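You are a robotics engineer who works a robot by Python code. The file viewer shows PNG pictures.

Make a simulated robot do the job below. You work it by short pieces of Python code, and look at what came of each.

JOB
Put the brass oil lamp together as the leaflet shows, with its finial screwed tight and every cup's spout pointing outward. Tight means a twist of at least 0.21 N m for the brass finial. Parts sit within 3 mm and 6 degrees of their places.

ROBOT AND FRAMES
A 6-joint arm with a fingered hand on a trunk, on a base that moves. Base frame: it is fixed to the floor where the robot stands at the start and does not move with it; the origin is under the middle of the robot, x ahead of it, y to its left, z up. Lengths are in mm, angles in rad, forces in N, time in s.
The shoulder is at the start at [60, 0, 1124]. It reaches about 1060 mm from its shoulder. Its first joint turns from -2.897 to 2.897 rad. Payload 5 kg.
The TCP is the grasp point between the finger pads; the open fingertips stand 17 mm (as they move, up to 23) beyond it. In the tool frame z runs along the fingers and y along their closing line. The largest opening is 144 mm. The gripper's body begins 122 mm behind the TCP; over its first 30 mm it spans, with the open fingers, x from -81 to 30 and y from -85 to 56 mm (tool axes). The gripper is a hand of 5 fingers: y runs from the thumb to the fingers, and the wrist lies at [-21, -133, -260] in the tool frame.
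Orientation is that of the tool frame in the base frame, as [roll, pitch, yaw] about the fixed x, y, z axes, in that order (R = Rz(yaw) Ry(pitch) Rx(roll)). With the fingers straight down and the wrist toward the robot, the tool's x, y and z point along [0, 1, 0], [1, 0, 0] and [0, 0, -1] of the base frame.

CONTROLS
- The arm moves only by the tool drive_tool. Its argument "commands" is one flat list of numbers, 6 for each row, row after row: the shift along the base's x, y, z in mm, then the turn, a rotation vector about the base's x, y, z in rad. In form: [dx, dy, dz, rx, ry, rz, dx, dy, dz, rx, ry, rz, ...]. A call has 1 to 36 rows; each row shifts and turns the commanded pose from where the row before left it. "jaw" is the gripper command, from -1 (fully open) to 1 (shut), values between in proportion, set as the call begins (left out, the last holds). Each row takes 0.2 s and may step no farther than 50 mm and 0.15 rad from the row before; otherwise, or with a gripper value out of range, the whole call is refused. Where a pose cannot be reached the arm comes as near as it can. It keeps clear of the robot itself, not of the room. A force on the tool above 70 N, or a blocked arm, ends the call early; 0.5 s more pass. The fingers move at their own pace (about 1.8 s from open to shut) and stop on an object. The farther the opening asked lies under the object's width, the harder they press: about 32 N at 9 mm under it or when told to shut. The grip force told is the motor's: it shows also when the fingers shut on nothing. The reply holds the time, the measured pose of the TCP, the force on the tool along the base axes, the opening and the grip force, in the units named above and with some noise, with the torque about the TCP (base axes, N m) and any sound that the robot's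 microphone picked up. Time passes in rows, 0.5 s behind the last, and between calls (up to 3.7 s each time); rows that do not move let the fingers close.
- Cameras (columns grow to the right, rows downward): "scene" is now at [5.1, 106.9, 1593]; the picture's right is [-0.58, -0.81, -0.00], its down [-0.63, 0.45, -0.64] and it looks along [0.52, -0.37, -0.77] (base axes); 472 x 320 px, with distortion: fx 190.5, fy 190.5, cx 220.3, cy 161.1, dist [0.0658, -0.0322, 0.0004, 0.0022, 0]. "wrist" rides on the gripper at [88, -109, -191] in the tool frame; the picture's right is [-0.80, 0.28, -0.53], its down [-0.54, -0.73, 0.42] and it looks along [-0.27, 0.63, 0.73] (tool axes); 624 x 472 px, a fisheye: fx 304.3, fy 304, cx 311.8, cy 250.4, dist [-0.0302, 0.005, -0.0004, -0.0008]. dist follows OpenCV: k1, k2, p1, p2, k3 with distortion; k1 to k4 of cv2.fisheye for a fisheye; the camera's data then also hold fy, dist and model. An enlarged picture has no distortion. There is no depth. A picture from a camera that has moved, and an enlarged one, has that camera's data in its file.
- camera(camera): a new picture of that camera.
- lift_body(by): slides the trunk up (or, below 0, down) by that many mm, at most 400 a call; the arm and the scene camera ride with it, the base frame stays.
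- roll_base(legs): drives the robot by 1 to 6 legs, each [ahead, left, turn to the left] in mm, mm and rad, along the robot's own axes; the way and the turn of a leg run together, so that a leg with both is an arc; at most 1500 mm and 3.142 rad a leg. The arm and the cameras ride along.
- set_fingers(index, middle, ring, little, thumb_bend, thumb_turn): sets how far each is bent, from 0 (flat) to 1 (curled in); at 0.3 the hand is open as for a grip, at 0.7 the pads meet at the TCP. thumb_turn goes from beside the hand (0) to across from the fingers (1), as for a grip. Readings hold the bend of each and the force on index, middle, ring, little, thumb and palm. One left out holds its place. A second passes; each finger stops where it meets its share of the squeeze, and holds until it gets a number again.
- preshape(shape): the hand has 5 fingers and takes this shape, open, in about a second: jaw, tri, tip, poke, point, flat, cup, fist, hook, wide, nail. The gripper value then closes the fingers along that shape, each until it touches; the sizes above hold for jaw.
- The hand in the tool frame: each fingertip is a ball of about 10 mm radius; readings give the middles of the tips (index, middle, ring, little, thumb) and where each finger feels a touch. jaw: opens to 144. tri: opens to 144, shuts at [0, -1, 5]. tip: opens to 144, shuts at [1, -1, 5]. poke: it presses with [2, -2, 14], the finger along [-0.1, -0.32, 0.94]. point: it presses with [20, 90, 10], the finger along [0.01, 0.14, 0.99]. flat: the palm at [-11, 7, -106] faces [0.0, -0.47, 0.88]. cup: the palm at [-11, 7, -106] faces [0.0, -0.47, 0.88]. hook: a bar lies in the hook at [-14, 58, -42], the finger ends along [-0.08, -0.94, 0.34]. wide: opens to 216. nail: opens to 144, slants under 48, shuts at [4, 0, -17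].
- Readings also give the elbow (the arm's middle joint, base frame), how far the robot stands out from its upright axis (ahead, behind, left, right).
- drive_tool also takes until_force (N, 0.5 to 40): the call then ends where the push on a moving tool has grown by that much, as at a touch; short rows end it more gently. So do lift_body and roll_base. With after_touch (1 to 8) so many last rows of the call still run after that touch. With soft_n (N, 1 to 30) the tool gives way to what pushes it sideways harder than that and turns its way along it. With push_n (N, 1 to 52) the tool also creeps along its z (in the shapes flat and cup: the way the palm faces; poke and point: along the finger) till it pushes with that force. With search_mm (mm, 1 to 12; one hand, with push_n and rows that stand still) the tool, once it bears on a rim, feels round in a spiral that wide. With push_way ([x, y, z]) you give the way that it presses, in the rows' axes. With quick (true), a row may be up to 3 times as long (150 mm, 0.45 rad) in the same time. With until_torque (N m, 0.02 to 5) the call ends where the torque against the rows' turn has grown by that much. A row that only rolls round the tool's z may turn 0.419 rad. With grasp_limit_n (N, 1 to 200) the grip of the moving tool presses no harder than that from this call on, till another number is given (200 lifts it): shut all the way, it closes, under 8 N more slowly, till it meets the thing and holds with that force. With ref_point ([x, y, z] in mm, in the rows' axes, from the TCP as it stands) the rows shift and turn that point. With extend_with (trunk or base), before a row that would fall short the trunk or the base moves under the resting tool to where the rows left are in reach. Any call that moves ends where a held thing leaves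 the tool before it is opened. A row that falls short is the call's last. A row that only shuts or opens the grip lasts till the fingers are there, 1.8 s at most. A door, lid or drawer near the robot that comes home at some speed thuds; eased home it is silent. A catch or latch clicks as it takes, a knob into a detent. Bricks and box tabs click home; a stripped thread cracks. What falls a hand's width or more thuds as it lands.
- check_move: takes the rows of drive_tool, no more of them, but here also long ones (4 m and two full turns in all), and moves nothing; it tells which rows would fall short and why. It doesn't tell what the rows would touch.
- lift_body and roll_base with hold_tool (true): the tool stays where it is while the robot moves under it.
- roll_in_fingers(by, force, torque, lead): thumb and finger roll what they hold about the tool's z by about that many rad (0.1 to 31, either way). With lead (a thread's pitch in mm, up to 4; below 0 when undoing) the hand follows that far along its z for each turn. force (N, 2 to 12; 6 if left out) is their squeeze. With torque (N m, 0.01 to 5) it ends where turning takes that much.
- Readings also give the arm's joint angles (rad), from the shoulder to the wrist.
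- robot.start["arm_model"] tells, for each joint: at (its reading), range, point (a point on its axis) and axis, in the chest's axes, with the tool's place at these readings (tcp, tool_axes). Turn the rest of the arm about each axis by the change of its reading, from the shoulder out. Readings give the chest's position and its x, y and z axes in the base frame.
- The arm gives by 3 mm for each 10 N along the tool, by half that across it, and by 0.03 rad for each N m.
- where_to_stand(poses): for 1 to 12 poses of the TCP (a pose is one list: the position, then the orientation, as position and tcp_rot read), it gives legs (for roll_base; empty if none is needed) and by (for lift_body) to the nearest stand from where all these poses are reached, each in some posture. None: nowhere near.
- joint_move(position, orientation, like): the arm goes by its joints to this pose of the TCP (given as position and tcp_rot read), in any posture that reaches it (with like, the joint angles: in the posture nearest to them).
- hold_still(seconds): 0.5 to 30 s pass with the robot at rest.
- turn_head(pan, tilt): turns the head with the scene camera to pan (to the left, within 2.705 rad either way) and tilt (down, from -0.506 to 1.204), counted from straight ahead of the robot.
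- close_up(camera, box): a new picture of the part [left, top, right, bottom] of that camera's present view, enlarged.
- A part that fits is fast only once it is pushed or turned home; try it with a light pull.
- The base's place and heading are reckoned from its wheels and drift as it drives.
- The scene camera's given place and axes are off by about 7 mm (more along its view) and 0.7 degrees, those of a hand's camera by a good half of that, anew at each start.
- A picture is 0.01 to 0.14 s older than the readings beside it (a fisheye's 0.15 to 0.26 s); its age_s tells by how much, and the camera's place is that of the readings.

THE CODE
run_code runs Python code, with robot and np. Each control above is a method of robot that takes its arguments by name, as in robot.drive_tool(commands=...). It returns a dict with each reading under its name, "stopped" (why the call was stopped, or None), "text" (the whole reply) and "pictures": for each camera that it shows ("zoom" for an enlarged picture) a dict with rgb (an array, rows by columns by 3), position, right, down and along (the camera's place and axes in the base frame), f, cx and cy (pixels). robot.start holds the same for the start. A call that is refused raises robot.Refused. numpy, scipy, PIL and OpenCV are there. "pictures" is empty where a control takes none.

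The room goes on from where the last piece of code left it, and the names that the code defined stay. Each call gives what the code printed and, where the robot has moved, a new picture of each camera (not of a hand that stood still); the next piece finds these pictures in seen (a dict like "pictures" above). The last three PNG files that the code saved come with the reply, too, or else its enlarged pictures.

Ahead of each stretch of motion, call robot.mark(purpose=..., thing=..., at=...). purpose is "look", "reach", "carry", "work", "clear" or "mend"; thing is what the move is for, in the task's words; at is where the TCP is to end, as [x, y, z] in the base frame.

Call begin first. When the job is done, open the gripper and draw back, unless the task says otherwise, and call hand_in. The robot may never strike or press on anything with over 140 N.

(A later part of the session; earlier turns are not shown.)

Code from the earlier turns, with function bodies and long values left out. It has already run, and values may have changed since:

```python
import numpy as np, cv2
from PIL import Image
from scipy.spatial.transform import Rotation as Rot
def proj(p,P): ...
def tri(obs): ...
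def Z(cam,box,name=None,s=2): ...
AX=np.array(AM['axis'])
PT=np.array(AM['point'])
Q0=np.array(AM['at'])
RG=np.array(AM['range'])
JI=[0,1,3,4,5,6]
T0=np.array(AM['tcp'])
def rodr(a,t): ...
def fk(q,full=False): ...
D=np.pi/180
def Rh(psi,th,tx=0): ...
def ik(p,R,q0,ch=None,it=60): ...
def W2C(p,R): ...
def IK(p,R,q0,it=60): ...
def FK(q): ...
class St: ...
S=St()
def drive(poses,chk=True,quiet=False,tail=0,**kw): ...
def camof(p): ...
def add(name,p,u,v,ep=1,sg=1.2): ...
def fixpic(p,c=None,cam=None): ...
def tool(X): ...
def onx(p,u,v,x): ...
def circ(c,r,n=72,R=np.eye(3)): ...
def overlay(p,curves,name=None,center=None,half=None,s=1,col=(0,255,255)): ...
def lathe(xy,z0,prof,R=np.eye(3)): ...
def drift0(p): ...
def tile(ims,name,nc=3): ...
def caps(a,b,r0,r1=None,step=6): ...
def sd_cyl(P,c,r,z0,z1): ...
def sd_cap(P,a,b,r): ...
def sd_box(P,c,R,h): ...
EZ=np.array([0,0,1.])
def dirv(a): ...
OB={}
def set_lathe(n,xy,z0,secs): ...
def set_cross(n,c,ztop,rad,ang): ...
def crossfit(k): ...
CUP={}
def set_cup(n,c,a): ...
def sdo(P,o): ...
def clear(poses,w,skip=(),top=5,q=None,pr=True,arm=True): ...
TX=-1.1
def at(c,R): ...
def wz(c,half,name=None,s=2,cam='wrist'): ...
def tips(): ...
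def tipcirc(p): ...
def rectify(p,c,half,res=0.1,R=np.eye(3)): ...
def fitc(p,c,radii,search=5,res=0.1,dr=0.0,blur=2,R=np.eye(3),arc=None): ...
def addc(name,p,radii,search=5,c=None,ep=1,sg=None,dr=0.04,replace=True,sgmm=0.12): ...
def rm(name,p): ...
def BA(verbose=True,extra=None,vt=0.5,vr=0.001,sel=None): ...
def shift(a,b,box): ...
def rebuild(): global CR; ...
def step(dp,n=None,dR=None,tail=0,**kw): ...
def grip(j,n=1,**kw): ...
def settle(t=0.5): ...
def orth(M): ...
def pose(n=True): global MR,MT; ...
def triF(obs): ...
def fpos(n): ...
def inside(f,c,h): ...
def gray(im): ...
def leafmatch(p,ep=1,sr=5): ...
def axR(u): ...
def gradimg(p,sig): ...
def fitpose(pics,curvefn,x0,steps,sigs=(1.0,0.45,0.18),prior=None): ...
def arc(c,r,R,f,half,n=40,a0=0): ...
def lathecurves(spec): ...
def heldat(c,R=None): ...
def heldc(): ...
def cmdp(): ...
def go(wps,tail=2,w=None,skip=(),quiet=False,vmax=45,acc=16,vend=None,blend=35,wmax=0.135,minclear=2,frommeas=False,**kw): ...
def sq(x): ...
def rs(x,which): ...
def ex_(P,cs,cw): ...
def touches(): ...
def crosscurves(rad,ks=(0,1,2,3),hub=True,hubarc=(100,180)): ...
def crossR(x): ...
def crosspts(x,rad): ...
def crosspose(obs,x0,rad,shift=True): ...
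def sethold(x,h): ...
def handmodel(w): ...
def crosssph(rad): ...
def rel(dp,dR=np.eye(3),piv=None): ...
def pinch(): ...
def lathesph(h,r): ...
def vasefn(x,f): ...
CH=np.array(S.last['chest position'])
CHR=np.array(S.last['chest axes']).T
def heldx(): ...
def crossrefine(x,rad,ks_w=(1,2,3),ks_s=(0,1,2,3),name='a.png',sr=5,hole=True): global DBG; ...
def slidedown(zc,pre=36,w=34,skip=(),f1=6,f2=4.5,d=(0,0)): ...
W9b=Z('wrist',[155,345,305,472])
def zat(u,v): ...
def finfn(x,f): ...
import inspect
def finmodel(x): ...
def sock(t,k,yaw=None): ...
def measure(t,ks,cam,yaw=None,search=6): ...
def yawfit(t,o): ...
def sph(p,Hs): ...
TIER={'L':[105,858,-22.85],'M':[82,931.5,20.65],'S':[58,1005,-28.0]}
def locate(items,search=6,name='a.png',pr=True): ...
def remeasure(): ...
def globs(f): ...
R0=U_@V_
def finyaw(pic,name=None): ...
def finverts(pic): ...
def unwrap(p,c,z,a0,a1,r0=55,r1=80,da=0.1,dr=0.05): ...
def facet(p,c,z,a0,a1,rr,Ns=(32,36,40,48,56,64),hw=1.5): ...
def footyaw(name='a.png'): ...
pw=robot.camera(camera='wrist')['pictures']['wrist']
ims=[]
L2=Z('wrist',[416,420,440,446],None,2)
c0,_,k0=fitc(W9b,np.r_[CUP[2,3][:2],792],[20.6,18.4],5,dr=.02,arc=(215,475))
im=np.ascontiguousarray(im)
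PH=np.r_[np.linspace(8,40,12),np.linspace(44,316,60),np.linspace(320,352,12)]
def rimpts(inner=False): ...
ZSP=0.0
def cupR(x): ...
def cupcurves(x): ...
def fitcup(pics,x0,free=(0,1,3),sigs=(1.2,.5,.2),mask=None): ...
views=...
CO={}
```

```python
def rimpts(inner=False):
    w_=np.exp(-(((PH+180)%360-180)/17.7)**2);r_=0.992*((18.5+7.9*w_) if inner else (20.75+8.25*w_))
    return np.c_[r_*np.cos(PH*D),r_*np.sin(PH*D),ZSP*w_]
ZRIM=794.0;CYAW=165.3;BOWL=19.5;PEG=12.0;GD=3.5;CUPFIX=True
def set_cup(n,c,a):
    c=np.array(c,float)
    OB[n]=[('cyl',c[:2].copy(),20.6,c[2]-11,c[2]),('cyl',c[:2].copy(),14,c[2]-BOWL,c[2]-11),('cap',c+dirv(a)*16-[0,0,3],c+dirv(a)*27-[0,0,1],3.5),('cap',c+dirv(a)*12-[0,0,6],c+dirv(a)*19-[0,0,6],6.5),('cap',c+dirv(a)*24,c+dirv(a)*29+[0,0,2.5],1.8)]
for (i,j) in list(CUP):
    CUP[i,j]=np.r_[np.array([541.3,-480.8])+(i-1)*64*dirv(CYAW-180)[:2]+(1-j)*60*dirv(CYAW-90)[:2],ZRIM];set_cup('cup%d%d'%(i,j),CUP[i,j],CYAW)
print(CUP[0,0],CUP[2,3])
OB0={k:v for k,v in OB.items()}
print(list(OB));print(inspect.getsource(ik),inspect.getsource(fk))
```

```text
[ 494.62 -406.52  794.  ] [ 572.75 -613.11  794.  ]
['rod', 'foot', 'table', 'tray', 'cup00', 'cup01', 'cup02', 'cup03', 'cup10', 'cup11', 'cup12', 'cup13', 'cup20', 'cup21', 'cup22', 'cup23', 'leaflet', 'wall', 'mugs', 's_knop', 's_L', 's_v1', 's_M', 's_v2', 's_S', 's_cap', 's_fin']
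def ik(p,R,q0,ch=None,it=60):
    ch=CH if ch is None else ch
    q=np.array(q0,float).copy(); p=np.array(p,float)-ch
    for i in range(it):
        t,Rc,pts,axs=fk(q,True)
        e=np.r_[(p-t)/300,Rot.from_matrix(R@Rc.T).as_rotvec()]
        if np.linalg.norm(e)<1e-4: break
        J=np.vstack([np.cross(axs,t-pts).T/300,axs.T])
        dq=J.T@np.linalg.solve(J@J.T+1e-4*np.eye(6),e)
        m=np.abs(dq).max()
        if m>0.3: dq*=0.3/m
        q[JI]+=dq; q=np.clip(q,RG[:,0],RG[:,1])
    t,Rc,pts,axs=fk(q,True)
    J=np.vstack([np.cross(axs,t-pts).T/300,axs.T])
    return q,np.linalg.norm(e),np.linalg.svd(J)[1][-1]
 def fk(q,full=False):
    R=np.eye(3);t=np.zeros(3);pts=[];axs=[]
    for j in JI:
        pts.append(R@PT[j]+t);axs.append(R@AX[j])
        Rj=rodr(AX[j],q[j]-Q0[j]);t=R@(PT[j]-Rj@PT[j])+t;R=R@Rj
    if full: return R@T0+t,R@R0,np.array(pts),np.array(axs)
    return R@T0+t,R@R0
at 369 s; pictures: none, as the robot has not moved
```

```python
def seat(t,k): s=sock(t,k);return s+[0,0,BOWL]          # rim centre of a seated cup
def sang(t,k): return (TIER[t][2]+90*k+180)%360-180
def withcups(lst):
    for n in [n for n in OB if n.startswith('p_')]: del OB[n]
    for t,k in lst: set_cup('p_%s%d'%(t,k),seat(t,k),sang(t,k))
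HELDSPH=None
def clr(poses,w,skip=()): return clear(poses,w,skip,pr=False,arm=False)[0]
ths=(-55,-45,-35,-25,-15,0,15,25,35)
print('theta',ths)
for dl in (45,52,58,122,128,135,-45,-52,-58,-122,-128,-135):
    print('pick',dl,[clr([at(CUP[1,1]-[0,0,GD]+[0,0,h],Rh(CYAW+dl,th,TX)) for h in (0,8,16)],41,skip=('cup11',))[0] for th in ths])
for t,low in (('L',''),('M','L'),('S','LM')):
    withcups([(u,k) for u in low+t for k in range(4) if (u,k)!=(t,1)])
    for dl in (45,52,58,122,128,135,-45,-52,-58,-122,-128,-135):
        print(t,dl,[clr([at(seat(t,1)-[0,0,GD]+[0,0,h],Rh(sang(t,1)+dl,th,TX)) for h in (0,9,18)],41)[0] for th in ths])
withcups([])
```

```text
theta (-55, -45, -35, -25, -15, 0, 15, 25, 35)
pick 45 [-3.8, -0.1, 3.6, 5.9, 5.9, 5.8, -29.4, -48.3, -48.4]
pick 52 [-4.9, -2.0, 0.9, 3.2, 5.2, 5.8, -37.7, -31.5, -44.4]
pick 58 [-5.4, -3.5, -1.6, 0.3, 2.1, 4.4, -36.3, -16.9, -28.3]
pick 122 [-32.8, -52.3, -37.4, -37.3, -20.3, -24.8, 3.8, 2.4, 0.6]
pick 128 [-37.2, -49.5, -51.1, -35.8, -19.2, -30.9, 5.7, 5.6, 3.6]
pick 135 [-48.6, -53.2, -50.7, -25.5, -28.5, -14.6, 5.7, 5.7, 5.6]
pick -45 [-61.5, -26.6, 4.3, 5.9, 5.9, 5.8, 5.7, 5.7, 5.6]
pick -52 [-34.5, -26.6, 0.9, 3.5, 5.8, 5.8, 5.7, 5.6, 3.6]
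pick -58 [-6.8, -11.5, -1.1, 1.2, 2.9, 5.2, 3.8, 2.4, 0.6]
pick -122 [-5.4, -3.5, -1.6, 0.3, 2.1, 4.4, 3.5, 1.9, 0.1]
pick -128 [-4.9, -2.0, 0.9, 3.2, 5.2, 5.8, 5.7, 4.8, 2.3]
pick -135 [-3.8, -0.1, 3.6, 5.9, 5.9, 5.8, 5.7, 5.7, 5.5]
L 45 [-25.9, -27.5, -33.8, -41.2, -26.1, -7.3, -2.8, 1.6, 5.5]
L 52 [-32.2, -28.8, -33.4, -28.7, -20.8, -2.7, 1.5, 7.4, 10.3]
L 58 [-43.1, -33.8, -35.0, -26.6, -17.9, -2.3, 6.5, 11.7, 14.9]
L 122 [-20.5, -20.9, -20.8, -21.9, -25.3, -4.2, 2.9, 10.6, 13.8]
L 128 [-17.2, -16.6, -21.9, -20.8, -23.2, -2.9, -1.3, 4.9, 9.9]
L 135 [-18.7, -19.1, -21.9, -21.6, -20.0, -4.5, -4.2, -1.2, 4.8]
L -45 [8.9, 5.7, 3.3, 0.9, -4.2, -11.7, -44.6, -34.1, -25.9]
L -52 [15.0, 11.7, 8.7, 5.9, -0.8, -9.4, -33.4, -35.3, -27.3]
L -58 [15.3, 15.3, 13.8, 9.9, -2.2, -6.6, -32.6, -32.4, -28.0]
L -122 [15.3, 15.3, 5.5, -7.1, -19.4, -21.7, -22.5, -24.3, -17.0]
L -128 [15.3, 15.3, 2.8, -9.7, -19.8, -18.2, -22.2, -20.0, -15.7]
L -135 [15.3, 14.0, 0.1, -11.6, -16.3, -18.5, -17.6, -17.4, -17.3]
M 45 [-25.1, -29.1, -31.3, -27.1, -15.3, -16.0, -10.2, -5.7, -2.0]
M 52 [-25.2, -25.9, -29.5, -30.9, -13.8, -15.9, -4.3, -0.1, 4.2]
M 58 [-21.6, -25.7, -29.2, -28.1, -17.8, -11.3, 0.4, 5.2, 9.5]
M 122 [-24.1, -22.1, -25.8, -18.9, -15.4, -14.1, -2.5, 1.4, 4.9]
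M 128 [-21.3, -24.5, -22.9, -19.6, -14.9, -16.7, -7.1, -2.8, 0.7]
M 135 [-20.8, -20.8, -17.4, -18.5, -13.5, -14.3, -12.9, -7.9, -4.5]
M -45 [6.1, 2.0, -2.2, -6.5, -11.0, -20.1, -16.3, -23.3, -28.4]
M -52 [10.7, 7.4, 3.5, -0.5, -5.0, -13.8, -19.5, -23.9, -33.1]
M -58 [14.5, 11.5, 8.2, 4.5, 0.3, -8.1, -19.1, -19.9, -32.9]
M -122 [15.3, 15.3, 12.7, 8.3, -5.4, -16.1, -21.3, -20.3, -24.6]
M -128 [15.3, 12.2, 9.1, 6.0, -5.3, -15.9, -18.0, -16.6, -19.0]
M -135 [10.8, 7.6, 4.2, 0.9, -3.2, -11.6, -16.7, -17.3, -17.3]
S 45 [-15.2, -13.9, -10.1, -6.5, -0.1, 5.3, 9.0, 9.3, 9.3]
S 52 [-12.3, -7.9, -5.0, -1.1, 5.0, 10.3, 12.7, 12.7, 12.7]
S 58 [-8.7, -3.2, -1.0, 3.9, 9.5, 14.4, 15.2, 15.1, 15.1]
S 122 [-14.4, -10.5, -5.1, -1.7, 6.9, 13.6, 15.2, 15.1, 15.1]
S 128 [-19.5, -14.3, -9.0, -7.2, 1.8, 9.2, 12.0, 12.1, 12.1]
S 135 [-22.6, -16.2, -12.0, -11.7, -4.4, 4.0, 8.0, 8.1, 8.1]
S -45 [8.7, 8.6, 8.6, 8.5, 8.5, 6.6, 1.6, -3.3, -9.1]
S -52 [12.1, 12.1, 12.0, 11.9, 11.9, 11.3, 6.7, 2.6, -4.0]
S -58 [15.1, 15.1, 15.0, 14.9, 13.6, 5.8, 2.8, 4.7, 0.4]
S -122 [15.3, 15.3, 15.3, 11.3, -3.3, -11.0, -20.6, -13.3, -15.4]
S -128 [12.1, 12.0, 11.9, 9.5, -3.1, -14.0, -17.2, -15.2, -19.8]
S -135 [8.1, 8.0, 7.9, 7.8, -0.3, -14.0, -11.3, -20.1, -22.3]
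at 369 s; pictures: none, as the robot has not moved
```

```python
QS=S.q.copy()
def ikany(p,R,psi_rel):
    best=None
    s=np.sign(psi_rel) if psi_rel!=0 else 1
    az=np.arctan2(p[1]+184,p[0]-146)
    for q4,q6 in ((0.5*s,-1.8*s),(0,-2.6*s),(1.2*s,-1.8*s),(-1.0*s,1.0*s),(0,0)):
        q,e,sm=IK(p,R,np.array([-(az+0.252),0.3,0,1.8,q4,1.0,q6]),it=40)
        if e<1e-3 and q[5]>0: return q,sm
    return None,0
import time;t0_=time.time()
def fmap(c,ths=(-35,0,30),psis=range(-170,171,20)):
    az=np.degrees(np.arctan2(c[1]+184,c[0]-146))
    for th in ths:
        o=[]
        for psi in psis:
            p,R=at(c,Rh(psi,th,TX));q,sm=ikany(p,R,(psi-az+180)%360-180)
            o.append('     -      ' if q is None else '%.2f/%4.1f/%4.1f'%(sm,q[4],q[6]))
        print('%4d'%th,' '.join(o))
print('    ',' '.join('%14d'%p for p in range(-170,171,20)))
for nm,c in (('L0',seat('L',0)),('L2',seat('L',2)),('M1',seat('M',1)),('M3',seat('M',3)),('S0',seat('S',0)),('cup00',CUP[0,0]),('cup23',CUP[2,3])):
    print(nm);fmap(c-[0,0,GD])
print(time.time()-t0_)
```

```text
-170           -150           -130           -110            -90            -70            -50            -30            -10             10             30             50             70             90            110            130            150            170
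L0
 -35      -            -            -       0.14/-1.4/ 0.8 0.24/-1.3/ 0.9 0.32/-1.3/ 0.9 0.36/-1.4/ 1.0 0.33/-1.6/ 1.1 0.23/-1.9/ 1.3 0.17/-2.5/ 1.7      -            -            -            -            -       0.32/ 0.1/ 2.4 0.24/-0.3/ 2.1 0.12/-0.7/ 1.6
   0 0.21/-0.9/ 2.1 0.26/-1.0/ 2.0 0.31/-1.0/ 1.9 0.35/-1.1/ 1.9 0.36/-1.2/ 1.8 0.29/-1.3/ 1.8 0.19/-1.4/ 1.7 0.08/-1.6/ 1.7 0.04/ 1.7/-1.8 0.15/ 1.2/-1.9 0.26/ 0.9/-2.1 0.35/ 0.6/-2.3 0.36/ 0.4/-2.5 0.32/ 0.1/-2.7      -       0.23/-0.4/ 2.9 0.19/-0.6/ 2.6 0.19/-0.8/ 2.3
  30 0.26/-1.2/ 2.7 0.33/-1.2/ 2.7 0.38/-1.3/ 2.8 0.34/-1.5/ 2.8 0.24/-1.8/ 3.0      -            -       0.18/ 1.9/-1.9 0.26/ 1.3/-1.7 0.35/ 0.9/-1.7 0.35/ 0.5/-1.8 0.30/ 0.2/-2.0 0.20/-0.1/-2.3 0.06/-0.6/-2.8      -            -            -       0.16/-1.2/ 2.6
L2
 -35 0.36/-0.5/ 1.8 0.35/-0.7/ 1.6 0.36/-0.9/ 1.5 0.38/-1.0/ 1.4 0.41/-1.1/ 1.3 0.44/-1.2/ 1.3 0.44/-1.3/ 1.4 0.38/-1.6/ 1.4      -            -            -            -            -            -            -       0.43/ 0.2/ 2.3 0.41/-0.0/ 2.1 0.39/-0.3/ 1.9
   0 0.40/-0.6/ 2.5 0.42/-0.8/ 2.4 0.43/-0.9/ 2.3 0.43/-1.0/ 2.2 0.39/-1.1/ 2.2 0.31/-1.3/ 2.1      -            -            -            -       0.23/ 1.2/-2.4 0.33/ 0.8/-2.5 0.43/ 0.6/-2.7 0.44/ 0.3/-2.9      -            -       0.41/-0.3/ 2.9 0.40/-0.5/ 2.7
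  30      -            -            -            -            -            -            -            -            -       0.36/ 1.0/-2.1 0.44/ 0.7/-2.1 0.45/ 0.4/-2.2 0.43/ 0.2/-2.3 0.40/-0.1/-2.5 0.38/-0.3/-2.7 0.37/-0.5/-2.9      -            -      
M1
 -35 0.29/-0.6/ 1.7 0.26/-0.9/ 1.4 0.27/-1.1/ 1.2 0.30/-1.1/ 1.1 0.35/-1.2/ 1.1 0.40/-1.2/ 1.1 0.43/-1.3/ 1.1 0.42/-1.4/ 1.1 0.33/-1.6/ 1.1      -            -            -            -            -            -       0.42/ 0.2/ 2.4 0.38/-0.1/ 2.2 0.34/-0.3/ 2.0
   0 0.35/-0.7/ 2.4 0.36/-0.9/ 2.2 0.39/-0.9/ 2.1 0.41/-1.0/ 2.0 0.43/-1.1/ 1.9 0.39/-1.2/ 1.8 0.29/-1.2/ 1.7 0.17/-1.2/ 1.5 0.05/-0.6/ 0.6 0.11/ 1.0/-1.5 0.23/ 0.9/-1.9 0.35/ 0.7/-2.2 0.43/ 0.5/-2.4 0.43/ 0.3/-2.7 0.41/ 0.0/-2.9      -       0.36/-0.4/ 2.8 0.34/-0.6/ 2.6
  30 0.36/-1.0/ 2.9 0.40/-1.1/ 2.8 0.43/-1.2/ 2.8 0.42/-1.3/ 2.8 0.33/-1.5/ 2.8      -            -            -       0.23/ 1.4/-1.7 0.35/ 1.0/-1.8 0.44/ 0.7/-1.9 0.43/ 0.4/-2.0 0.40/ 0.1/-2.2 0.36/-0.1/-2.5 0.32/-0.4/-2.7 0.29/-0.6/-3.0      -       0.31/-0.9/ 3.0
M3
 -35 0.09/-1.2/ 1.1 0.09/-1.4/ 0.8 0.16/-1.4/ 0.8 0.24/-1.3/ 0.9 0.32/-1.3/ 0.9 0.37/-1.3/ 0.9 0.40/-1.4/ 1.0 0.33/-1.5/ 1.0 0.21/-1.8/ 1.2 0.11/-2.4/ 1.6      -            -            -            -       0.39/ 0.3/ 2.6 0.34/-0.0/ 2.3 0.26/-0.4/ 2.0 0.17/-0.8/ 1.5
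   0 0.28/-1.0/ 2.1 0.31/-1.0/ 2.0 0.35/-1.1/ 1.9 0.39/-1.1/ 1.8 0.38/-1.1/ 1.7 0.30/-1.2/ 1.6 0.19/-1.2/ 1.4 0.07/-0.8/ 0.8 0.09/ 0.8/-1.2 0.21/ 0.9/-1.7 0.33/ 0.7/-2.0 0.40/ 0.5/-2.3 0.39/ 0.3/-2.6 0.36/ 0.0/-2.8      -       0.27/-0.5/ 2.8 0.25/-0.7/ 2.5 0.25/-0.9/ 2.3
  30 0.32/-1.2/ 2.7 0.38/-1.2/ 2.7 0.40/-1.3/ 2.7 0.34/-1.4/ 2.7 0.22/-1.7/ 2.8      -       0.10/ 2.3/-1.9 0.20/ 1.5/-1.6 0.32/ 1.0/-1.6 0.40/ 0.7/-1.7 0.39/ 0.4/-1.9 0.34/ 0.1/-2.1 0.27/-0.2/-2.4 0.19/-0.5/-2.8      -            -       0.18/-1.2/ 2.7 0.25/-1.1/ 2.7
S0
 -35      -            -            -       0.17/-1.6/ 0.6 0.27/-1.4/ 0.7 0.34/-1.4/ 0.8 0.39/-1.4/ 0.8 0.38/-1.4/ 0.8 0.27/-1.4/ 0.8 0.12/-1.5/ 0.7 0.04/ 1.4/-2.4 0.20/ 1.2/-2.8      -            -            -       0.33/-0.0/ 2.4 0.24/-0.4/ 2.0      -      
   0 0.21/-1.1/ 1.9 0.26/-1.1/ 1.8 0.32/-1.1/ 1.7 0.36/-1.1/ 1.6 0.39/-1.1/ 1.5 0.37/-1.1/ 1.4 0.27/-1.0/ 1.2 0.17/-0.7/ 0.6 0.14/ 0.2/-0.5 0.23/ 0.6/-1.3 0.34/ 0.6/-1.8 0.40/ 0.4/-2.1 0.39/ 0.2/-2.4 0.35/ 0.0/-2.7      -       0.24/-0.5/ 2.8 0.19/-0.8/ 2.4 0.18/-1.0/ 2.1
  30 0.27/-1.3/ 2.5 0.35/-1.3/ 2.5 0.40/-1.3/ 2.5 0.40/-1.3/ 2.5 0.29/-1.4/ 2.4 0.14/-1.4/ 2.3 0.02/ 1.0/-0.3 0.17/ 1.2/-1.1 0.31/ 0.9/-1.3 0.40/ 0.7/-1.5 0.39/ 0.4/-1.8 0.34/ 0.1/-2.0 0.27/-0.2/-2.3 0.15/-0.6/-2.8      -            -            -       0.17/-1.4/ 2.4
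cup00
 -35 0.32/-0.7/ 1.6 0.32/-0.9/ 1.5 0.35/-1.0/ 1.4 0.38/-1.1/ 1.4 0.40/-1.2/ 1.4 0.39/-1.4/ 1.5 0.33/-1.8/ 1.7 0.28/-2.3/ 1.9      -            -            -            -            -            -       0.41/ 0.3/ 2.3 0.38/-0.0/ 2.1 0.35/-0.3/ 1.9 0.32/-0.5/ 1.8
   0 0.39/-0.7/ 2.4 0.40/-0.9/ 2.4 0.39/-1.1/ 2.3 0.32/-1.3/ 2.4 0.24/-1.6/ 2.4 0.19/-2.1/ 2.6      -            -       0.19/ 2.1/-2.9 0.22/ 1.5/-2.8 0.29/ 1.0/-2.7 0.38/ 0.7/-2.8 0.41/ 0.4/-2.9      -            -       0.37/-0.3/ 2.8 0.37/-0.5/ 2.7 0.38/-0.6/ 2.5
  30      -            -            -            -            -            -            -       0.28/ 1.6/-2.4 0.34/ 1.1/-2.2 0.40/ 0.7/-2.2 0.41/ 0.4/-2.2 0.38/ 0.2/-2.4 0.36/-0.1/-2.5 0.33/-0.3/-2.7 0.33/-0.5/-2.9      -            -            -      
cup23
 -35      -            -       0.13/-1.4/ 0.8 0.24/-1.3/ 0.9 0.31/-1.4/ 1.1 0.33/-1.5/ 1.2 0.26/-1.9/ 1.4 0.22/-2.4/ 1.7      -            -            -            -            -       0.32/ 0.3/ 2.5 0.23/-0.1/ 2.3 0.10/-0.5/ 1.8      -            -      
   0 0.26/-1.0/ 2.0 0.31/-1.0/ 2.0 0.34/-1.1/ 1.9 0.30/-1.3/ 1.9 0.21/-1.5/ 2.0 0.12/-1.9/ 2.2      -       0.10/ 1.9/-2.3 0.18/ 1.2/-2.2 0.28/ 0.9/-2.3 0.33/ 0.6/-2.4 0.31/ 0.3/-2.6 0.26/ 0.0/-2.9      -       0.14/-0.5/ 2.7 0.12/-0.8/ 2.4 0.15/-0.9/ 2.2 0.20/-0.9/ 2.1
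  30 0.34/-1.2/ 2.8 0.35/-1.4/ 2.9      -            -            -       0.22/ 2.5/-2.3 0.22/ 1.7/-2.0 0.29/ 1.1/-1.8 0.33/ 0.7/-1.8 0.28/ 0.4/-1.9 0.16/ 0.0/-2.2      -            -            -            -            -       0.17/-1.2/ 2.6 0.27/-1.1/ 2.7
12.085578203201294
at 369 s; pictures: none, as the robot has not moved
```

```python
CH_now=CH.copy();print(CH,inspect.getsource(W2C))
def track(poses,q):
    Q=[];sm=9;em=0
    for p,R in poses:
        q,e,s=IK(p,R,q,it=25);Q.append(q);sm=min(sm,s);em=max(em,e)
    return np.array(Q),em,sm
def turn(t,k,g):
    d=(sang(t,k)-CYAW)%360
    if g=='G1': return d-360
    return d-360 if d>300 else d
GR={'G1':(-126,-33),'G2':(123,30)}
jobs=[('L',0,'G1'),('L',0,'G2'),('L',1,'G1'),('L',2,'G1'),('L',2,'G2'),('L',3,'G2'),('M',0,'G1'),('M',1,'G1'),('M',1,'G2'),('M',2,'G2'),('M',2,'G1'),('M',3,'G2'),('S',0,'G1'),('S',0,'G2'),('S',1,'G1'),('S',2,'G1'),('S',3,'G2')]
for dz in (-150,-250,-350):
    CH=CH_now+[0,0,dz];print('dz',dz)
    for g,(dl,th) in GR.items():
        o=[]
        for ij in ((0,0),(0,3),(2,0),(2,3)):
            p,R=at(CUP[ij]-[0,0,GD],Rh(CYAW+dl,th,TX));q,sm=ikany(p,R,1 if g=='G1' else -1)
            o.append(None if q is None else (round(sm,2),q[[1,3,4,5,6]].round(1).tolist()))
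        print(g,o)
    for t,k,g in jobs:
        dl,th=GR[g];psi=(sang(t,k)+dl+180)%360-180;p,R=at(seat(t,k)-[0,0,GD],Rh(psi,th,TX));q,sm=ikany(p,R,psi+12)
        print('  ',t,k,g,round(psi),None if q is None else (round(sm,2),q[[1,3,4,5,6]].round(1).tolist(),clear([(p,R)],41,q=q,pr=False)[:2]))
CH=CH_now.copy()
```

```text
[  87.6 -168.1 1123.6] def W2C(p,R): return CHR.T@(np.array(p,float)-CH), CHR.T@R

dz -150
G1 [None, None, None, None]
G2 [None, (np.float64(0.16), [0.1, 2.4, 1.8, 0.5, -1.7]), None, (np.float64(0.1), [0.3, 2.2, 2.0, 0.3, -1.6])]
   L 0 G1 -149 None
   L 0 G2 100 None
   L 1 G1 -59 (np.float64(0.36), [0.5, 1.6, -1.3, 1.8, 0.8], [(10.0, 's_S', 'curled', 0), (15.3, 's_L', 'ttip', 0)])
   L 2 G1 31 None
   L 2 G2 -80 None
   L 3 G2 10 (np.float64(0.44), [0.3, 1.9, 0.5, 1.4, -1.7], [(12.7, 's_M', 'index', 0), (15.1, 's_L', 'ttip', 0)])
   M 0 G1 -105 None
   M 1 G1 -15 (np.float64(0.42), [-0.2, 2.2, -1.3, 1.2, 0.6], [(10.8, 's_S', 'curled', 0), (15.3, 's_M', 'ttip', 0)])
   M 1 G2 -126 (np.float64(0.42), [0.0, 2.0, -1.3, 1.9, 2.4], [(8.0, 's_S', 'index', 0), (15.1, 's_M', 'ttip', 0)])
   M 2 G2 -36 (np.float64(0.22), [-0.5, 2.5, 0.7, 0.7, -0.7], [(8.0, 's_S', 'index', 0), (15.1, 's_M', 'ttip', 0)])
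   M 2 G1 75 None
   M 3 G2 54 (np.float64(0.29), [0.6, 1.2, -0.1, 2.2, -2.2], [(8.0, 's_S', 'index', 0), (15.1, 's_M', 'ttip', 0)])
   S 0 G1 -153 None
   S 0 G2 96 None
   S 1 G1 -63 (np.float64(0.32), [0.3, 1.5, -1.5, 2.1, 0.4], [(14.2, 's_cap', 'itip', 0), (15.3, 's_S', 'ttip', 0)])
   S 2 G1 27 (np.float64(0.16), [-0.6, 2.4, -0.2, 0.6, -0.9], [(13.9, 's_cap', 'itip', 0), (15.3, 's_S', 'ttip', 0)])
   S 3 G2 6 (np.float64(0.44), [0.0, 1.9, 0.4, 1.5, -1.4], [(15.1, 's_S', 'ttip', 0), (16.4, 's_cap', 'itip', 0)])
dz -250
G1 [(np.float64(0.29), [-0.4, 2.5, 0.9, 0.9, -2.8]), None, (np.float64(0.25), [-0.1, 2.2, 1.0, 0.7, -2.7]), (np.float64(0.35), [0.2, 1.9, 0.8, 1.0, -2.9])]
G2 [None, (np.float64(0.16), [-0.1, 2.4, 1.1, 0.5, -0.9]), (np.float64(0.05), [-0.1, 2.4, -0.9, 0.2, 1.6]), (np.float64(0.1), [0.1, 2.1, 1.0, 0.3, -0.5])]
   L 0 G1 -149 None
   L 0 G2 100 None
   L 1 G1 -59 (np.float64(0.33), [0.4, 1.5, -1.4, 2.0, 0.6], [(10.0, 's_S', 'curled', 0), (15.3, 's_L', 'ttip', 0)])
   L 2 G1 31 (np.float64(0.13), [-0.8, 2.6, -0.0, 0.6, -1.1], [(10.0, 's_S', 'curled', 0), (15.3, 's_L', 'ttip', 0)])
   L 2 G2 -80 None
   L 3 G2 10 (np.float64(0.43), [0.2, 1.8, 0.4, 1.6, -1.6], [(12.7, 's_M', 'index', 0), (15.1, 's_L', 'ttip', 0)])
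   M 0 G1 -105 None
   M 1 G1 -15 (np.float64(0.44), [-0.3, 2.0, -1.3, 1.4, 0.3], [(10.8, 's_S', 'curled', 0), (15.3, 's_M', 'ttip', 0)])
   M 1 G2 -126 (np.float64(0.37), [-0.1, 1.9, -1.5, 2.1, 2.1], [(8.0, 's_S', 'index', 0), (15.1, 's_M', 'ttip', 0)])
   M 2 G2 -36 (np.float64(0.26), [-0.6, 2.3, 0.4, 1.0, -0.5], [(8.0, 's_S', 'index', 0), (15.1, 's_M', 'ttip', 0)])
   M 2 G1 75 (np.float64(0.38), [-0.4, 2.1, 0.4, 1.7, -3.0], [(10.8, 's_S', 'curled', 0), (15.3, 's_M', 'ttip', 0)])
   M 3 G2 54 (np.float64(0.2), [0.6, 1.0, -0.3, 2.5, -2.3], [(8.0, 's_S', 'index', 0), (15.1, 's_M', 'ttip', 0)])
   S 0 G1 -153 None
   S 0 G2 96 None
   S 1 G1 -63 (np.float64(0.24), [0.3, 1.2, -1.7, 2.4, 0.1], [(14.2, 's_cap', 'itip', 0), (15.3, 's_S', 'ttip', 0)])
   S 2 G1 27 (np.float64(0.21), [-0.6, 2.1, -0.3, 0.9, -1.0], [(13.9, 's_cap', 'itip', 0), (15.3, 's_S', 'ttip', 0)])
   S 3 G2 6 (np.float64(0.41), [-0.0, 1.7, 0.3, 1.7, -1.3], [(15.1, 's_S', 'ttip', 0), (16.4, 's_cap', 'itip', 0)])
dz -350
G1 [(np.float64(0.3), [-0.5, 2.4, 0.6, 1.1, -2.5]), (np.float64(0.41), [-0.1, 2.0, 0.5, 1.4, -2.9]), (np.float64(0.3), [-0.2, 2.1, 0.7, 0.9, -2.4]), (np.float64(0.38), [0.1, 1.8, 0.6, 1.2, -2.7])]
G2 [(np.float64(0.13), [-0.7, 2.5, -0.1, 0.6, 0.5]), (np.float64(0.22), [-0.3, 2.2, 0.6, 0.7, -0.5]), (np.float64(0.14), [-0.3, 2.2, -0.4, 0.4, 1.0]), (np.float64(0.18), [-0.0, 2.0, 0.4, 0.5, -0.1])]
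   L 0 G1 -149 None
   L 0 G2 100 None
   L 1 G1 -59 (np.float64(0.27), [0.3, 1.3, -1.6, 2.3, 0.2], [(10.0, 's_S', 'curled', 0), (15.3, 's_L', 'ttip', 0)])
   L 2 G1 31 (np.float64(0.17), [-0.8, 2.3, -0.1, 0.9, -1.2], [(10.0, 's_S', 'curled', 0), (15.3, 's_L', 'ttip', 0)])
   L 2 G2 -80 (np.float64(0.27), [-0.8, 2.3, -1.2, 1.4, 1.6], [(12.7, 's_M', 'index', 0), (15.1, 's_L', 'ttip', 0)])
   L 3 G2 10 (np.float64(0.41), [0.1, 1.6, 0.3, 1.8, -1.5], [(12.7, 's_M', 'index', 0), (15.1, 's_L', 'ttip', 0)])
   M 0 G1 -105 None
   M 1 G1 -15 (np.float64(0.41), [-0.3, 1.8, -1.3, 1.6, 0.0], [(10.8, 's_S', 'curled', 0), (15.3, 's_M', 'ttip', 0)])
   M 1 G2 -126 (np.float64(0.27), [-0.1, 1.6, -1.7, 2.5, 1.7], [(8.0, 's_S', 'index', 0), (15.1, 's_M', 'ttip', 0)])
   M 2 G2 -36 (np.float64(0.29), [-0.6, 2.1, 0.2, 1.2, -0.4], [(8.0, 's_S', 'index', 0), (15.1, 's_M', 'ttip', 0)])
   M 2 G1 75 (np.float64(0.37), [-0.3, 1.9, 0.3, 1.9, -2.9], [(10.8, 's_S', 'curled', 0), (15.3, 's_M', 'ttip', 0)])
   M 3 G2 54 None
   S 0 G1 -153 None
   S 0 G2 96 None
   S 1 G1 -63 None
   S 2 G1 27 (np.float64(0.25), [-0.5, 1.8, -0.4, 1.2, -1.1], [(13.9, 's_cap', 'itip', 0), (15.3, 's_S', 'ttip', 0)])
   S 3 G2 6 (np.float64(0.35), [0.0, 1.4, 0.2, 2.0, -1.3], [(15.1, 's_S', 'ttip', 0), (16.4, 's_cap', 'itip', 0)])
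at 369 s; pictures: none, as the robot has not moved
```

```python
WTOOL=R0.T@(PT[5]-T0)
def _rod(ax,a):
    K=np.array([[0,-ax[2],ax[1]],[ax[2],0,-ax[0]],[-ax[1],ax[0],0]]);a=np.asarray(a)[...,None,None]
    return np.eye(3)+np.sin(a)*K+(1-np.cos(a))*(K@K)
def _wrap(a): return (a+np.pi)%(2*np.pi)-np.pi
def _pk1(ax,u,v):
    up=u-(u@ax)[...,None]*ax;vp=v-(v@ax)[...,None]*ax
    return np.arctan2(np.cross(up,vp)@ax,(up*vp).sum(-1))
AXn=np.array([a/np.linalg.norm(a) if np.linalg.norm(a)>0 else a for a in AX])
def aik(P,Rm,fam=1,dz=0,ch=None):
    """closed form, vectorised; returns q (n,7), ok"""
    ch=(CH if ch is None else ch)+np.array([0,0,dz])
    P=(np.atleast_2d(P)-ch)@CHR;Rm=CHR.T@np.array(Rm).reshape(-1,3,3);n=len(P)
    Wc_=P+Rm@WTOOL;sh_=PT[1];v=Wc_-sh_;u=PT[5]-sh_
    t0=_pk1(AXn[0],np.tile(u,(n,1)),v);Ra=_rod(AXn[0],t0)
    a=PT[3]-sh_;b=PT[5]-PT[3];la,lb=np.linalg.norm(a),np.linalg.norm(b);dist=np.linalg.norm(v,axis=1)
    ce=(dist**2-la**2-lb**2)/(2*la*lb);ok=np.abs(ce)<1;e0=_pk1(AXn[3],a[None],b[None])[0]
    t3=np.sign(e0)*np.arccos(np.clip(ce,-1,1))-e0;Rc_=_rod(AXn[3],t3)
    t1=_pk1(AXn[1],a+Rc_@b,np.einsum('nji,nj->ni',Ra,v));Rb=_rod(AXn[1],t1)
    Rw=np.transpose(Ra@Rb@Rc_,(0,2,1))@Rm@R0.T
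    w4,w5,w6=AXn[4],AXn[5],AXn[6];g=Rw@w6
    q5=fam*np.arccos(np.clip(g@w4,-1,1));q50=_pk1(w5,w4[None],w6[None])[0];t5=q5-q50;R5=_rod(w5,t5)
    t4=_pk1(w4,R5@w6,g);R6=np.transpose(_rod(w4,t4)@R5,(0,2,1))@Rw;t6=_pk1(w6,np.tile(w5,(n,1)),R6@w5)
    q=_wrap(Q0+np.c_[t0,t1,0*t0,t3,t4,t5,t6])
    return q,ok
def margin(q): return np.min(np.minimum(q-RG[:,0],RG[:,1]-q)[:,JI],1)
q_,ok=aik(*FK(S.q)[:2]);print(q_,S.q,WTOOL)
q_,ok=aik(*FK(S.q)[:2],fam=-1);print(q_,FK(q_[0])[0]-FK(S.q)[0])
def good(q,ok): return ok&(margin(q)>0.1)&(np.abs(np.sin(q[:,5]))>0.38)&(q[:,3]>0.75)
ORDER=[(t,k) for t in 'LMS' for k in range(4)]
DLS=[s*d for s in (1,-1) for d in (46,52,58,70,90,110,122,128,134)];THS=[-40,-35,-30,-25,-20,-15,-8,0,8,15,20,25,30,35]
t0_=time.time();PC={}
for t,low in (('L',''),('M','L'),('S','LM')):
    withcups([(u,k) for u in low+t for k in range(4) if (u,k)!=(t,1)])
    sk=[n for n in OB if n.startswith('cup') or n in('leaflet','wall','mugs','tray','table')]
    for dl in DLS:
        for th in THS:
            PC[t,dl,th]=clr([at(seat(t,1)-[0,0,GD]+[0,0,h],Rh(sang(t,1)+dl,th,TX)) for h in (0,10,20)],41,sk)[0]
withcups([]);print(time.time()-t0_)
for t in 'LMS':
    print(t,THS)
    for dl in DLS: print('%5d'%dl,' '.join('%4.0f'%PC[t,dl,th] for th in THS))
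```

```text
[[ 0.23  0.51  0.    1.55  0.29  1.36 -2.28]] [ 0.23  0.51  0.    1.55  0.19  1.62 -2.3 ] [ -21.28 -133.25 -260.25]
[[ 0.23  0.51  0.    1.55 -2.09 -1.36  1.62]] [ 48.43 -39.09 -16.21]
3.4239046573638916
L [-40, -35, -30, -25, -20, -15, -8, 0, 8, 15, 20, 25, 30, 35]
   46  -30  -34  -42  -39  -28  -25  -22   -6   -3   -2   -0    2    5    6
   52  -32  -33  -37  -30  -28  -21  -18   -3   -2    2    5    7    9   10
   58  -32  -35  -34  -26  -21  -18  -13   -2    2    6   10   12   13   15
   70  -32  -32  -27  -19  -12  -12   -5    4   11   15   15   15   15   15
   90  -29  -23  -21  -23  -20  -17   -8   10   15   15   15   15   15   15
  110  -26  -22  -22  -24  -21  -22  -12    0    7   13   15   15   15   15
  122  -21  -20  -25  -22  -24  -25  -16   -4   -2    3    7   11   12   14
  128  -21  -22  -24  -21  -23  -22  -18   -3   -4   -1    2    5    8   10
  134  -19  -22  -24  -21  -23  -21  -21   -4   -3   -4   -3   -0    3    6
  -46    5    4    3    2   -0   -3   -6  -12  -28  -43  -41  -35  -27  -26
  -52   10    9    7    6    4   -1   -6   -9  -27  -33  -37  -35  -30  -28
  -58   15   14   12    9    4   -2  -10   -7  -27  -33  -32  -32  -34  -29
  -70   15   15   13    8    3   -3  -13  -10  -22  -28  -30  -31  -31  -32
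  -90   15   15   11    5    2    0  -11  -15  -20  -25  -29  -28  -32  -30
 -110   15   11    4   -2   -7  -11  -17  -21  -25  -26  -23  -28  -30  -28
 -122   13    5   -2   -8  -14  -19  -17  -22  -24  -22  -22  -24  -20  -17
 -128   10    2   -4  -10  -16  -20  -19  -18  -19  -22  -23  -22  -17  -17
 -134    7   -0   -6  -11  -16  -17  -19  -19  -18  -17  -20  -17  -17  -16
M [-40, -35, -30, -25, -20, -15, -8, 0, 8, 15, 20, 25, 30, 35]
   46  -30  -33  -28  -27  -23  -14  -12  -16  -15   -9   -7   -5   -3   -1
   52  -29  -30  -32  -31  -22  -14  -17  -16  -10   -4   -2   -0    2    4
   58  -27  -29  -32  -28  -18  -18  -17  -11   -4    0    3    5    8    9
   70  -24  -24  -24  -21  -19  -14   -8   -0    7   11   13   15   15   15
   90  -28  -26  -29  -18   -7   -1    6   14   15   15   15   15   15   15
  110  -30  -26  -28  -19  -17  -15  -11   -4    4    6    8   10   12   14
  122  -24  -26  -21  -19  -14  -16  -18  -14   -8   -2   -1    1    3    4
  128  -24  -23  -21  -20  -17  -15  -15  -17  -12   -7   -5   -3   -2   -0
  134  -20  -18  -19  -18  -18  -14  -14  -15  -16  -12   -9   -7   -6   -4
  -46   -0   -2   -4   -6   -8  -10  -13  -19  -19  -16  -16  -24  -28  -28
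  -52    5    3    1   -1   -2   -5   -8  -14  -20  -19  -17  -24  -32  -33
  -58    9    8    6    4    2    0   -3   -8  -16  -19  -19  -20  -30  -33
  -70   15   15   15   13   12   10    4   -4  -22  -24  -23  -24  -24  -23
  -90   15   15   15   15   11    6   -2  -11  -22  -26  -27  -31  -28  -27
 -110   15   15   13   10    6   -2  -11  -17  -27  -29  -23  -27  -23  -31
 -122   14   13   10    8    1   -5  -14  -16  -16  -21  -22  -20  -20  -25
 -128   10    8    7    5    0   -5  -11  -16  -16  -18  -17  -17  -20  -19
 -134    6    4    3    2    0   -4   -8  -11  -16  -17  -17  -18  -16  -17
S [-40, -35, -30, -25, -20, -15, -8, 0, 8, 15, 20, 25, 30, 35]
   46  -10   -9   -8   -6   -2    1    3    6    8   10   10   10   10   10
   52   -6   -5   -4   -1    3    5    8   10   12   13   13   13   13   13
   58   -1   -1    1    4    8   10   12   14   15   15   15   15   15   15
   70    3    8   11   13   15   15   15   15   15   15   15   15   15   15
   90    1    7   13   15   15   15   15   15   15   15   15   15   15   15
  110    4    4    6    9   12   15   15   15   15   15   15   15   15   15
  122   -7   -5   -4   -2    2    7   11   14   15   15   15   15   15   15
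  128  -11   -9   -9   -7   -3    2    6    9   12   12   12   12   12   12
  134  -14  -12  -13  -11   -8   -3    2    5    8    9    9    9    9    9
  -46    9    9    9    9    9    9    9    7    5    2    0   -2   -6   -8
  -52   12   12   12   12   12   12   12   11    9    7    5    3   -1   -4
  -58   15   15   15   15   15   14    9    6    4    3    3    5    4    0
  -70   15   15   15   15   15    9    1   -4   -5   -8   -8   -6   -7   -7
  -90   15   15   15   15   14    6   -4  -13  -14  -16  -20  -21  -20  -18
 -110   15   15   15   15    9    1  -10  -11  -15  -20  -21  -18  -16  -16
 -122   15   15   15   11    4   -3  -10  -11  -15  -21  -17  -13  -13  -15
 -128   12   12   12   10    3   -3   -6  -14  -15  -17  -13  -15  -19  -20
 -134    8    8    8    8    3   -1   -8  -14  -15  -12  -15  -20  -24  -23
at 369 s; pictures: none, as the robot has not moved
```

```python
def aik(P,Rm,fam=1,dz=0,ch=None):
    """closed form, vectorised; returns q (n,7), ok"""
    ch=(CH if ch is None else ch)+np.array([0,0,dz])
    P=(np.atleast_2d(P)-ch)@CHR;Rm=CHR.T@np.array(Rm).reshape(-1,3,3);n=len(P)
    Wc_=P+Rm@WTOOL;sh_=PT[1];v=Wc_-sh_;u=PT[5]-sh_
    t0=_pk1(AXn[0],np.tile(u,(n,1)),v);Ra=_rod(AXn[0],t0)
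    a=PT[3]-sh_;b=PT[5]-PT[3];la,lb=np.linalg.norm(a),np.linalg.norm(b);dist=np.linalg.norm(v,axis=1)
    ce=(dist**2-la**2-lb**2)/(2*la*lb);ok=np.abs(ce)<1;e0=_pk1(AXn[3],a[None],b[None])[0]
    t3=np.sign(e0)*np.arccos(np.clip(ce,-1,1))-e0;Rc_=_rod(AXn[3],t3)
    t1=_pk1(AXn[1],a+Rc_@b,np.einsum('nji,nj->ni',Ra,v));Rb=_rod(AXn[1],t1)
    Rw=np.transpose(Ra@Rb@Rc_,(0,2,1))@Rm@R0.T
    w4,w5,w6=AXn[4],AXn[5],AXn[6];g=Rw@w6;c45,c56=w4@w5,w5@w6
    cq=(g@w4-c45*c56)/np.sqrt((1-c45**2)*(1-c56**2));ok&=np.abs(cq)<1
    q5=fam*np.arccos(np.clip(cq,-1,1));q50=_pk1(w5,w4[None],w6[None])[0];t5=q5-q50;R5=_rod(w5,t5)
    t4=_pk1(w4,R5@w6,g);R6=np.transpose(_rod(w4,t4)@R5,(0,2,1))@Rw;t6=_pk1(w6,np.tile(w5,(n,1)),R6@w5)
    return _wrap(Q0+np.c_[t0,t1,0*t0,t3,t4,t5,t6]),ok
q_,ok=aik(*FK(S.q)[:2]);print(q_,S.q)
q_,ok=aik(*FK(S.q)[:2],fam=-1);print(q_,FK(q_[0])[0]-FK(S.q)[0])
def good(q,ok): return ok&(margin(q)>0.1)&(np.abs(q[:,5])>0.45)&(np.abs(q[:,5])<2.5)&(q[:,3]>0.7)
def poseq(c,ang,dl,th,fam,dz=0):
    p,R=at(np.array(c)-[0,0,GD],Rh(ang+dl,th,TX));q,ok=aik([p,p+[0,0,35]],[R,R],fam,dz);return q[0],good(q,ok).all()
t0_=time.time()
for dz in (0,-120,-240):
    print('==== dz',dz)
    for fam in (1,-1):
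        pk={(dl,th):[ij for ij in sorted(CUP) if poseq(CUP[ij],CYAW,dl,th,fam,dz)[1]] for dl in DLS for th in THS}
        for t,k in ORDER:
            o={}
            for dl in DLS:
                for th in THS:
                    if PC[t,dl,th]>=4.5 and len(pk[dl,th])>=3 and poseq(seat(t,k),sang(t,k),dl,th,fam,dz)[1]: o.setdefault(dl,[]).append(th)
            print(fam,t,k,{dl:(v[0],v[-1]) for dl,v in o.items()})
print(time.time()-t0_)
```

```text
-128: (-40, -25), -134: (-40, -25)}
-1 L 0 {46: (30, 35), 52: (20, 35), 58: (15, 35), 70: (8, 35), 90: (0, 35), 110: (8, 25)}
-1 L 1 {46: (30, 35), 52: (20, 30), 58: (15, 30), 70: (8, 30), 90: (0, 30), 110: (8, 35), -46: (-40, -40), -52: (-40, -30), -58: (-40, -30), -70: (-40, -25), -90: (-40, -25), -110: (-40, -35)}
-1 L 2 {70: (35, 35), 90: (15, 20), -46: (-40, -40), -52: (-40, -25), -58: (-35, -25)}
-1 L 3 {90: (15, 35), 110: (8, 35), 122: (25, 35), 128: (25, 35), 134: (35, 35), -46: (-40, -40), -52: (-40, -25), -58: (-40, -25), -70: (-40, -25), -90: (-40, -25), -110: (-40, -35), -122: (-40, -35), -128: (-40, -40), -134: (-40, -40)}
-1 M 0 {58: (25, 35), 70: (8, 30), 90: (-8, 20), -52: (-40, -40), -58: (-40, -30), -70: (-40, -15)}
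-1 M 1 {58: (25, 35), 70: (8, 35), 90: (-8, 0), -122: (-40, -25), -128: (-40, -25), -134: (-40, -40)}
-1 M 2 {70: (8, 8), 90: (-8, -8), -52: (-40, -40), -58: (-40, -30), -70: (-40, -15), -90: (-40, -15), -110: (-40, -20), -122: (-35, -25), -128: (-30, -25)}
-1 M 3 {58: (25, 35), 70: (8, 35), 90: (-8, 35), 110: (15, 35), -58: (-30, -30), -70: (-25, -20), -90: (-20, -15), -128: (-25, -25)}
-1 S 0 {46: (8, 35), 52: (8, 35), 58: (0, 35), 70: (-8, 35), 90: (-35, 35), 110: (-30, 25), 122: (-15, 0), 128: (-8, 0), -46: (0, 8), -52: (0, 20), -58: (25, 25), -90: (-25, -25)}
-1 S 1 {46: (8, 20), 52: (8, 20), 58: (0, 15), 70: (-8, 8), 90: (-35, 0), 122: (0, 35), 128: (0, 30), 134: (20, 20), -46: (-40, 8), -52: (-40, 20), -58: (-40, 25), -70: (-40, -15), -90: (-40, -15), -110: (-40, -20)}
-1 S 2 {46: (8, 8), 90: (-35, 35), 110: (15, 25), -46: (-40, 8), -52: (-40, 20), -58: (-40, 25), -70: (-35, -15), -90: (-25, -15)}
-1 S 3 {46: (8, 15), 52: (8, 15), 58: (0, 15), 70: (-8, 0), 90: (-35, 35), 110: (-30, 35), 122: (-8, 35), 128: (-8, 35), 134: (20, 35), -46: (-15, 0), -52: (-15, 8), -58: (-8, 0), -90: (-35, -15), -110: (-40, -20), -122: (-40, -25), -128: (-40, -25), -134: (-40, -25)}
==== dz -120
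1 L 0 {46: (30, 35), 52: (20, 35), 58: (15, 30), 70: (8, 30), 90: (0, 25), 110: (8, 15), -46: (-40, -40), -52: (-40, -25), -58: (-40, -25), -70: (-35, -25), -90: (-25, -25)}
1 L 1 {90: (0, 8), 110: (8, 15), 128: (35, 35), 134: (35, 35), -46: (-40, -40), -52: (-40, -35), -58: (-40, -30), -70: (-40, -25), -90: (-40, -25), -110: (-40, -35), -122: (-40, -40), -128: (-40, -40), -134: (-40, -40)}
1 L 2 {46: (30, 30), 52: (20, 30), 58: (15, 30), 70: (8, 30), 90: (0, 25), 110: (8, 8), -46: (-40, -40), -52: (-40, -25), -58: (-40, -30)}
1 L 3 {90: (15, 25), 110: (8, 15), 128: (35, 35), 134: (35, 35), -90: (-30, -25), -110: (-40, -35), -122: (-40, -40), -128: (-40, -40), -134: (-40, -40)}
1 M 0 {58: (25, 25), 70: (8, 15), -52: (-40, -40), -58: (-40, -30), -70: (-40, -15), -90: (-40, -25)}
1 M 1 {90: (0, 25), 110: (15, 15), -70: (-25, -15), -110: (-40, -35), -122: (-40, -40), -128: (-40, -40), -134: (-40, -40)}
1 M 2 {58: (25, 25), 70: (8, 15), 90: (-8, 8), -58: (-40, -30), -70: (-40, -15), -90: (-40, -25), -110: (-40, -35)}
1 M 3 {58: (25, 30), 70: (8, 30), 90: (-8, 25), 110: (15, 15)}
1 S 0 {46: (0, 35), 52: (-15, 35), 58: (-20, 30), 70: (-35, 30), 90: (-35, 25), 110: (-25, 8), -46: (-40, 8), -52: (-40, 15), -58: (-30, 0), -70: (-20, -15)}
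1 S 1 {58: (-20, -20), 70: (-35, -20), -46: (-40, 8), -52: (-40, 15), -58: (-40, 0), -70: (-40, -15), -90: (-40, -25), -110: (-40, -35), -122: (-40, -40), -128: (-40, -40), -134: (-40, -25)}
1 S 2 {52: (20, 35), 58: (15, 30), 70: (0, 30), 90: (-8, 25), 110: (-25, 15), 122: (-15, 0), 128: (-8, 0), -46: (-40, -30), -52: (-40, -40), -58: (-8, 0), -70: (-25, -15), -90: (-40, -25), -110: (-35, -35), -134: (-25, -25)}
1 S 3 {46: (0, 30), 52: (-15, 30), 58: (-20, 30), 70: (-35, 30), 90: (-35, 25), 110: (-30, 15), 122: (-15, 0), 128: (-8, 35), 134: (30, 35), -122: (-40, -40), -128: (-40, -40), -134: (-40, -25)}
-1 L 0 {46: (30, 35), 52: (20, 35), 58: (15, 35), 70: (8, 35), 90: (0, 30), 110: (8, 15)}
-1 L 1 {52: (20, 20), 58: (15, 20), 70: (8, 15), 90: (0, 8), 110: (8, 15), -46: (-40, -40), -52: (-40, -35), -58: (-40, -30), -70: (-40, -25), -90: (-40, -25), -110: (-40, -35)}
-1 L 2 {-46: (-40, -40), -52: (-40, -25), -58: (-40, -25), -70: (-25, -25)}
-1 L 3 {90: (15, 35), 110: (8, 15), 128: (35, 35), 134: (35, 35), -90: (-30, -25), -110: (-40, -35), -122: (-40, -35), -128: (-40, -40), -134: (-40, -40)}
-1 M 0 {58: (25, 25), 70: (8, 15), 90: (-8, 0), -52: (-40, -40), -58: (-40, -30), -70: (-20, -15)}
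-1 M 1 {90: (0, 25), -70: (-25, -15), -110: (-40, -20), -122: (-40, -25), -128: (-40, -25), -134: (-40, -40)}
-1 M 2 {58: (25, 25), 70: (15, 15), 90: (8, 8), -58: (-40, -30), -70: (-40, -15), -90: (-40, -15), -110: (-40, -20), -122: (-40, -25), -128: (-40, -25)}
-1 M 3 {58: (25, 35), 70: (8, 35), 90: (-8, 35), 110: (15, 15)}
-1 S 0 {46: (15, 35), 52: (15, 35), 58: (8, 35), 70: (0, 35), 90: (-25, 25), 110: (-30, 8), 122: (-15, 0), 128: (-8, 0), -52: (20, 20), -58: (25, 25)}
-1 S 1 {-46: (-40, 8), -52: (-40, 20), -58: (-40, 25), -70: (-40, -25), -90: (-40, -20)}
-1 S 2 {52: (20, 20), 58: (15, 15), 70: (0, 0), -46: (-40, 8), -52: (-40, 8), -58: (-40, 0), -70: (-40, -15), -90: (-40, -15), -110: (-35, -20), -122: (-30, -25)}
-1 S 3 {70: (25, 25), 90: (-25, 35), 110: (-30, 15), 122: (-8, 0), 128: (-8, 35), 134: (30, 35), -122: (-40, -25), -128: (-40, -25), -134: (-40, -25)}
==== dz -240
1 L 0 {46: (30, 35), 52: (20, 35), 58: (15, 35), 70: (8, 35), 90: (0, 20), 110: (8, 8), -46: (-40, -40), -52: (-40, -25), -58: (-35, -25), -70: (-25, -25)}
1 L 1 {-46: (-40, -40), -52: (-40, -25), -58: (-40, -25), -70: (-40, -25), -90: (-40, -30)}
1 L 2 {46: (30, 35), 52: (20, 35), 58: (15, 35), 70: (8, 35), 90: (0, 35), 110: (8, 20), -46: (-40, -40), -52: (-40, -30), -58: (-40, -35), -90: (-30, -30)}
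1 L 3 {52: (20, 25), 58: (15, 35), 70: (8, 35), 90: (0, 35), 110: (8, 20), 128: (35, 35), 134: (35, 35)}
1 M 0 {-52: (-40, -40), -58: (-40, -30), -70: (-40, -15), -90: (-35, -30)}
1 M 1 {-52: (-40, -40), -58: (-40, -30), -70: (-40, -15), -90: (-40, -30), -110: (-25, -20), -122: (-30, -25), -128: (-35, -25)}
1 M 2 {58: (25, 35), 70: (8, 35), 90: (-8, 30), 110: (15, 20), -90: (-40, -30), -128: (-30, -25)}
1 M 3 {58: (25, 35), 70: (8, 35), 90: (-8, 35), 110: (15, 20)}
1 S 0 {46: (0, 35), 52: (-15, 35), 58: (-20, 35), 70: (-35, 30), 90: (-35, 8), 110: (-30, -8), -46: (-30, 8), -52: (-20, 0), -58: (-15, 0)}
1 S 1 {-46: (-40, 8), -52: (-40, 0), -58: (-40, 0), -70: (-40, -15), -90: (-40, -30), -110: (-25, -20), -122: (-30, -25), -128: (-30, -25), -134: (-25, -25)}
1 S 2 {90: (8, 35), 110: (-8, 20), 122: (-15, 8), 128: (-8, 35), 134: (0, 35), -46: (-40, -30), -70: (-30, -15), -90: (-40, -30), -110: (-25, -20), -122: (-30, -25), -128: (-35, -25), -134: (-35, -25)}
1 S 3 {46: (0, 35), 52: (-15, 35), 58: (-20, 35), 70: (-35, 35), 90: (-35, 35), 110: (-30, 20), 122: (-15, 8), 128: (-8, 35), 134: (0, 35), -134: (-35, -35)}
-1 L 0 {46: (30, 35), 52: (25, 35), 58: (20, 35), 70: (15, 30), 90: (0, 20), 110: (8, 8)}
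-1 L 1 {-46: (-40, -40), -52: (-40, -30), -58: (-40, -25), -70: (-40, -25), -90: (-40, -25)}
-1 L 2 {-46: (-40, -40), -52: (-40, -25), -58: (-40, -25), -70: (-40, -25), -90: (-30, -25)}
-1 L 3 {70: (35, 35), 90: (15, 35), 110: (8, 20), 128: (35, 35), 134: (35, 35), -122: (-40, -35), -128: (-40, -40), -134: (-40, -40)}
-1 M 0 {-52: (-40, -40)}
-1 M 1 {-52: (-40, -40), -58: (-40, -30), -70: (-30, -15), -110: (-40, -30), -122: (-40, -30), -128: (-40, -30), -134: (-40, -40)}
-1 M 2 {58: (35, 35), 70: (30, 35), -90: (-40, -15), -110: (-40, -20), -122: (-40, -25), -128: (-40, -25), -134: (-40, -40)}
-1 M 3 {58: (25, 35), 70: (15, 35), 90: (0, 35), 110: (15, 20)}
-1 S 0 {58: (20, 20), 70: (15, 20), 90: (0, 8), 110: (-30, -8), 122: (-15, -15)}
-1 S 1 {-46: (-8, 8), -52: (-40, -40), -58: (-40, -40), -70: (-40, -35)}
-1 S 2 {-46: (-40, -20), -52: (-40, -15), -58: (-40, -8), -70: (-40, -15), -90: (-40, -15), -110: (-40, -20), -122: (-30, -25), -128: (-25, -25)}
-1 S 3 {70: (25, 35), 90: (8, 8), 122: (-15, 8), 128: (-8, 8), 134: (0, 25), -134: (-40, -35)}
14.076168298721313
at 369 s; pictures: none, as the robot has not moved
```

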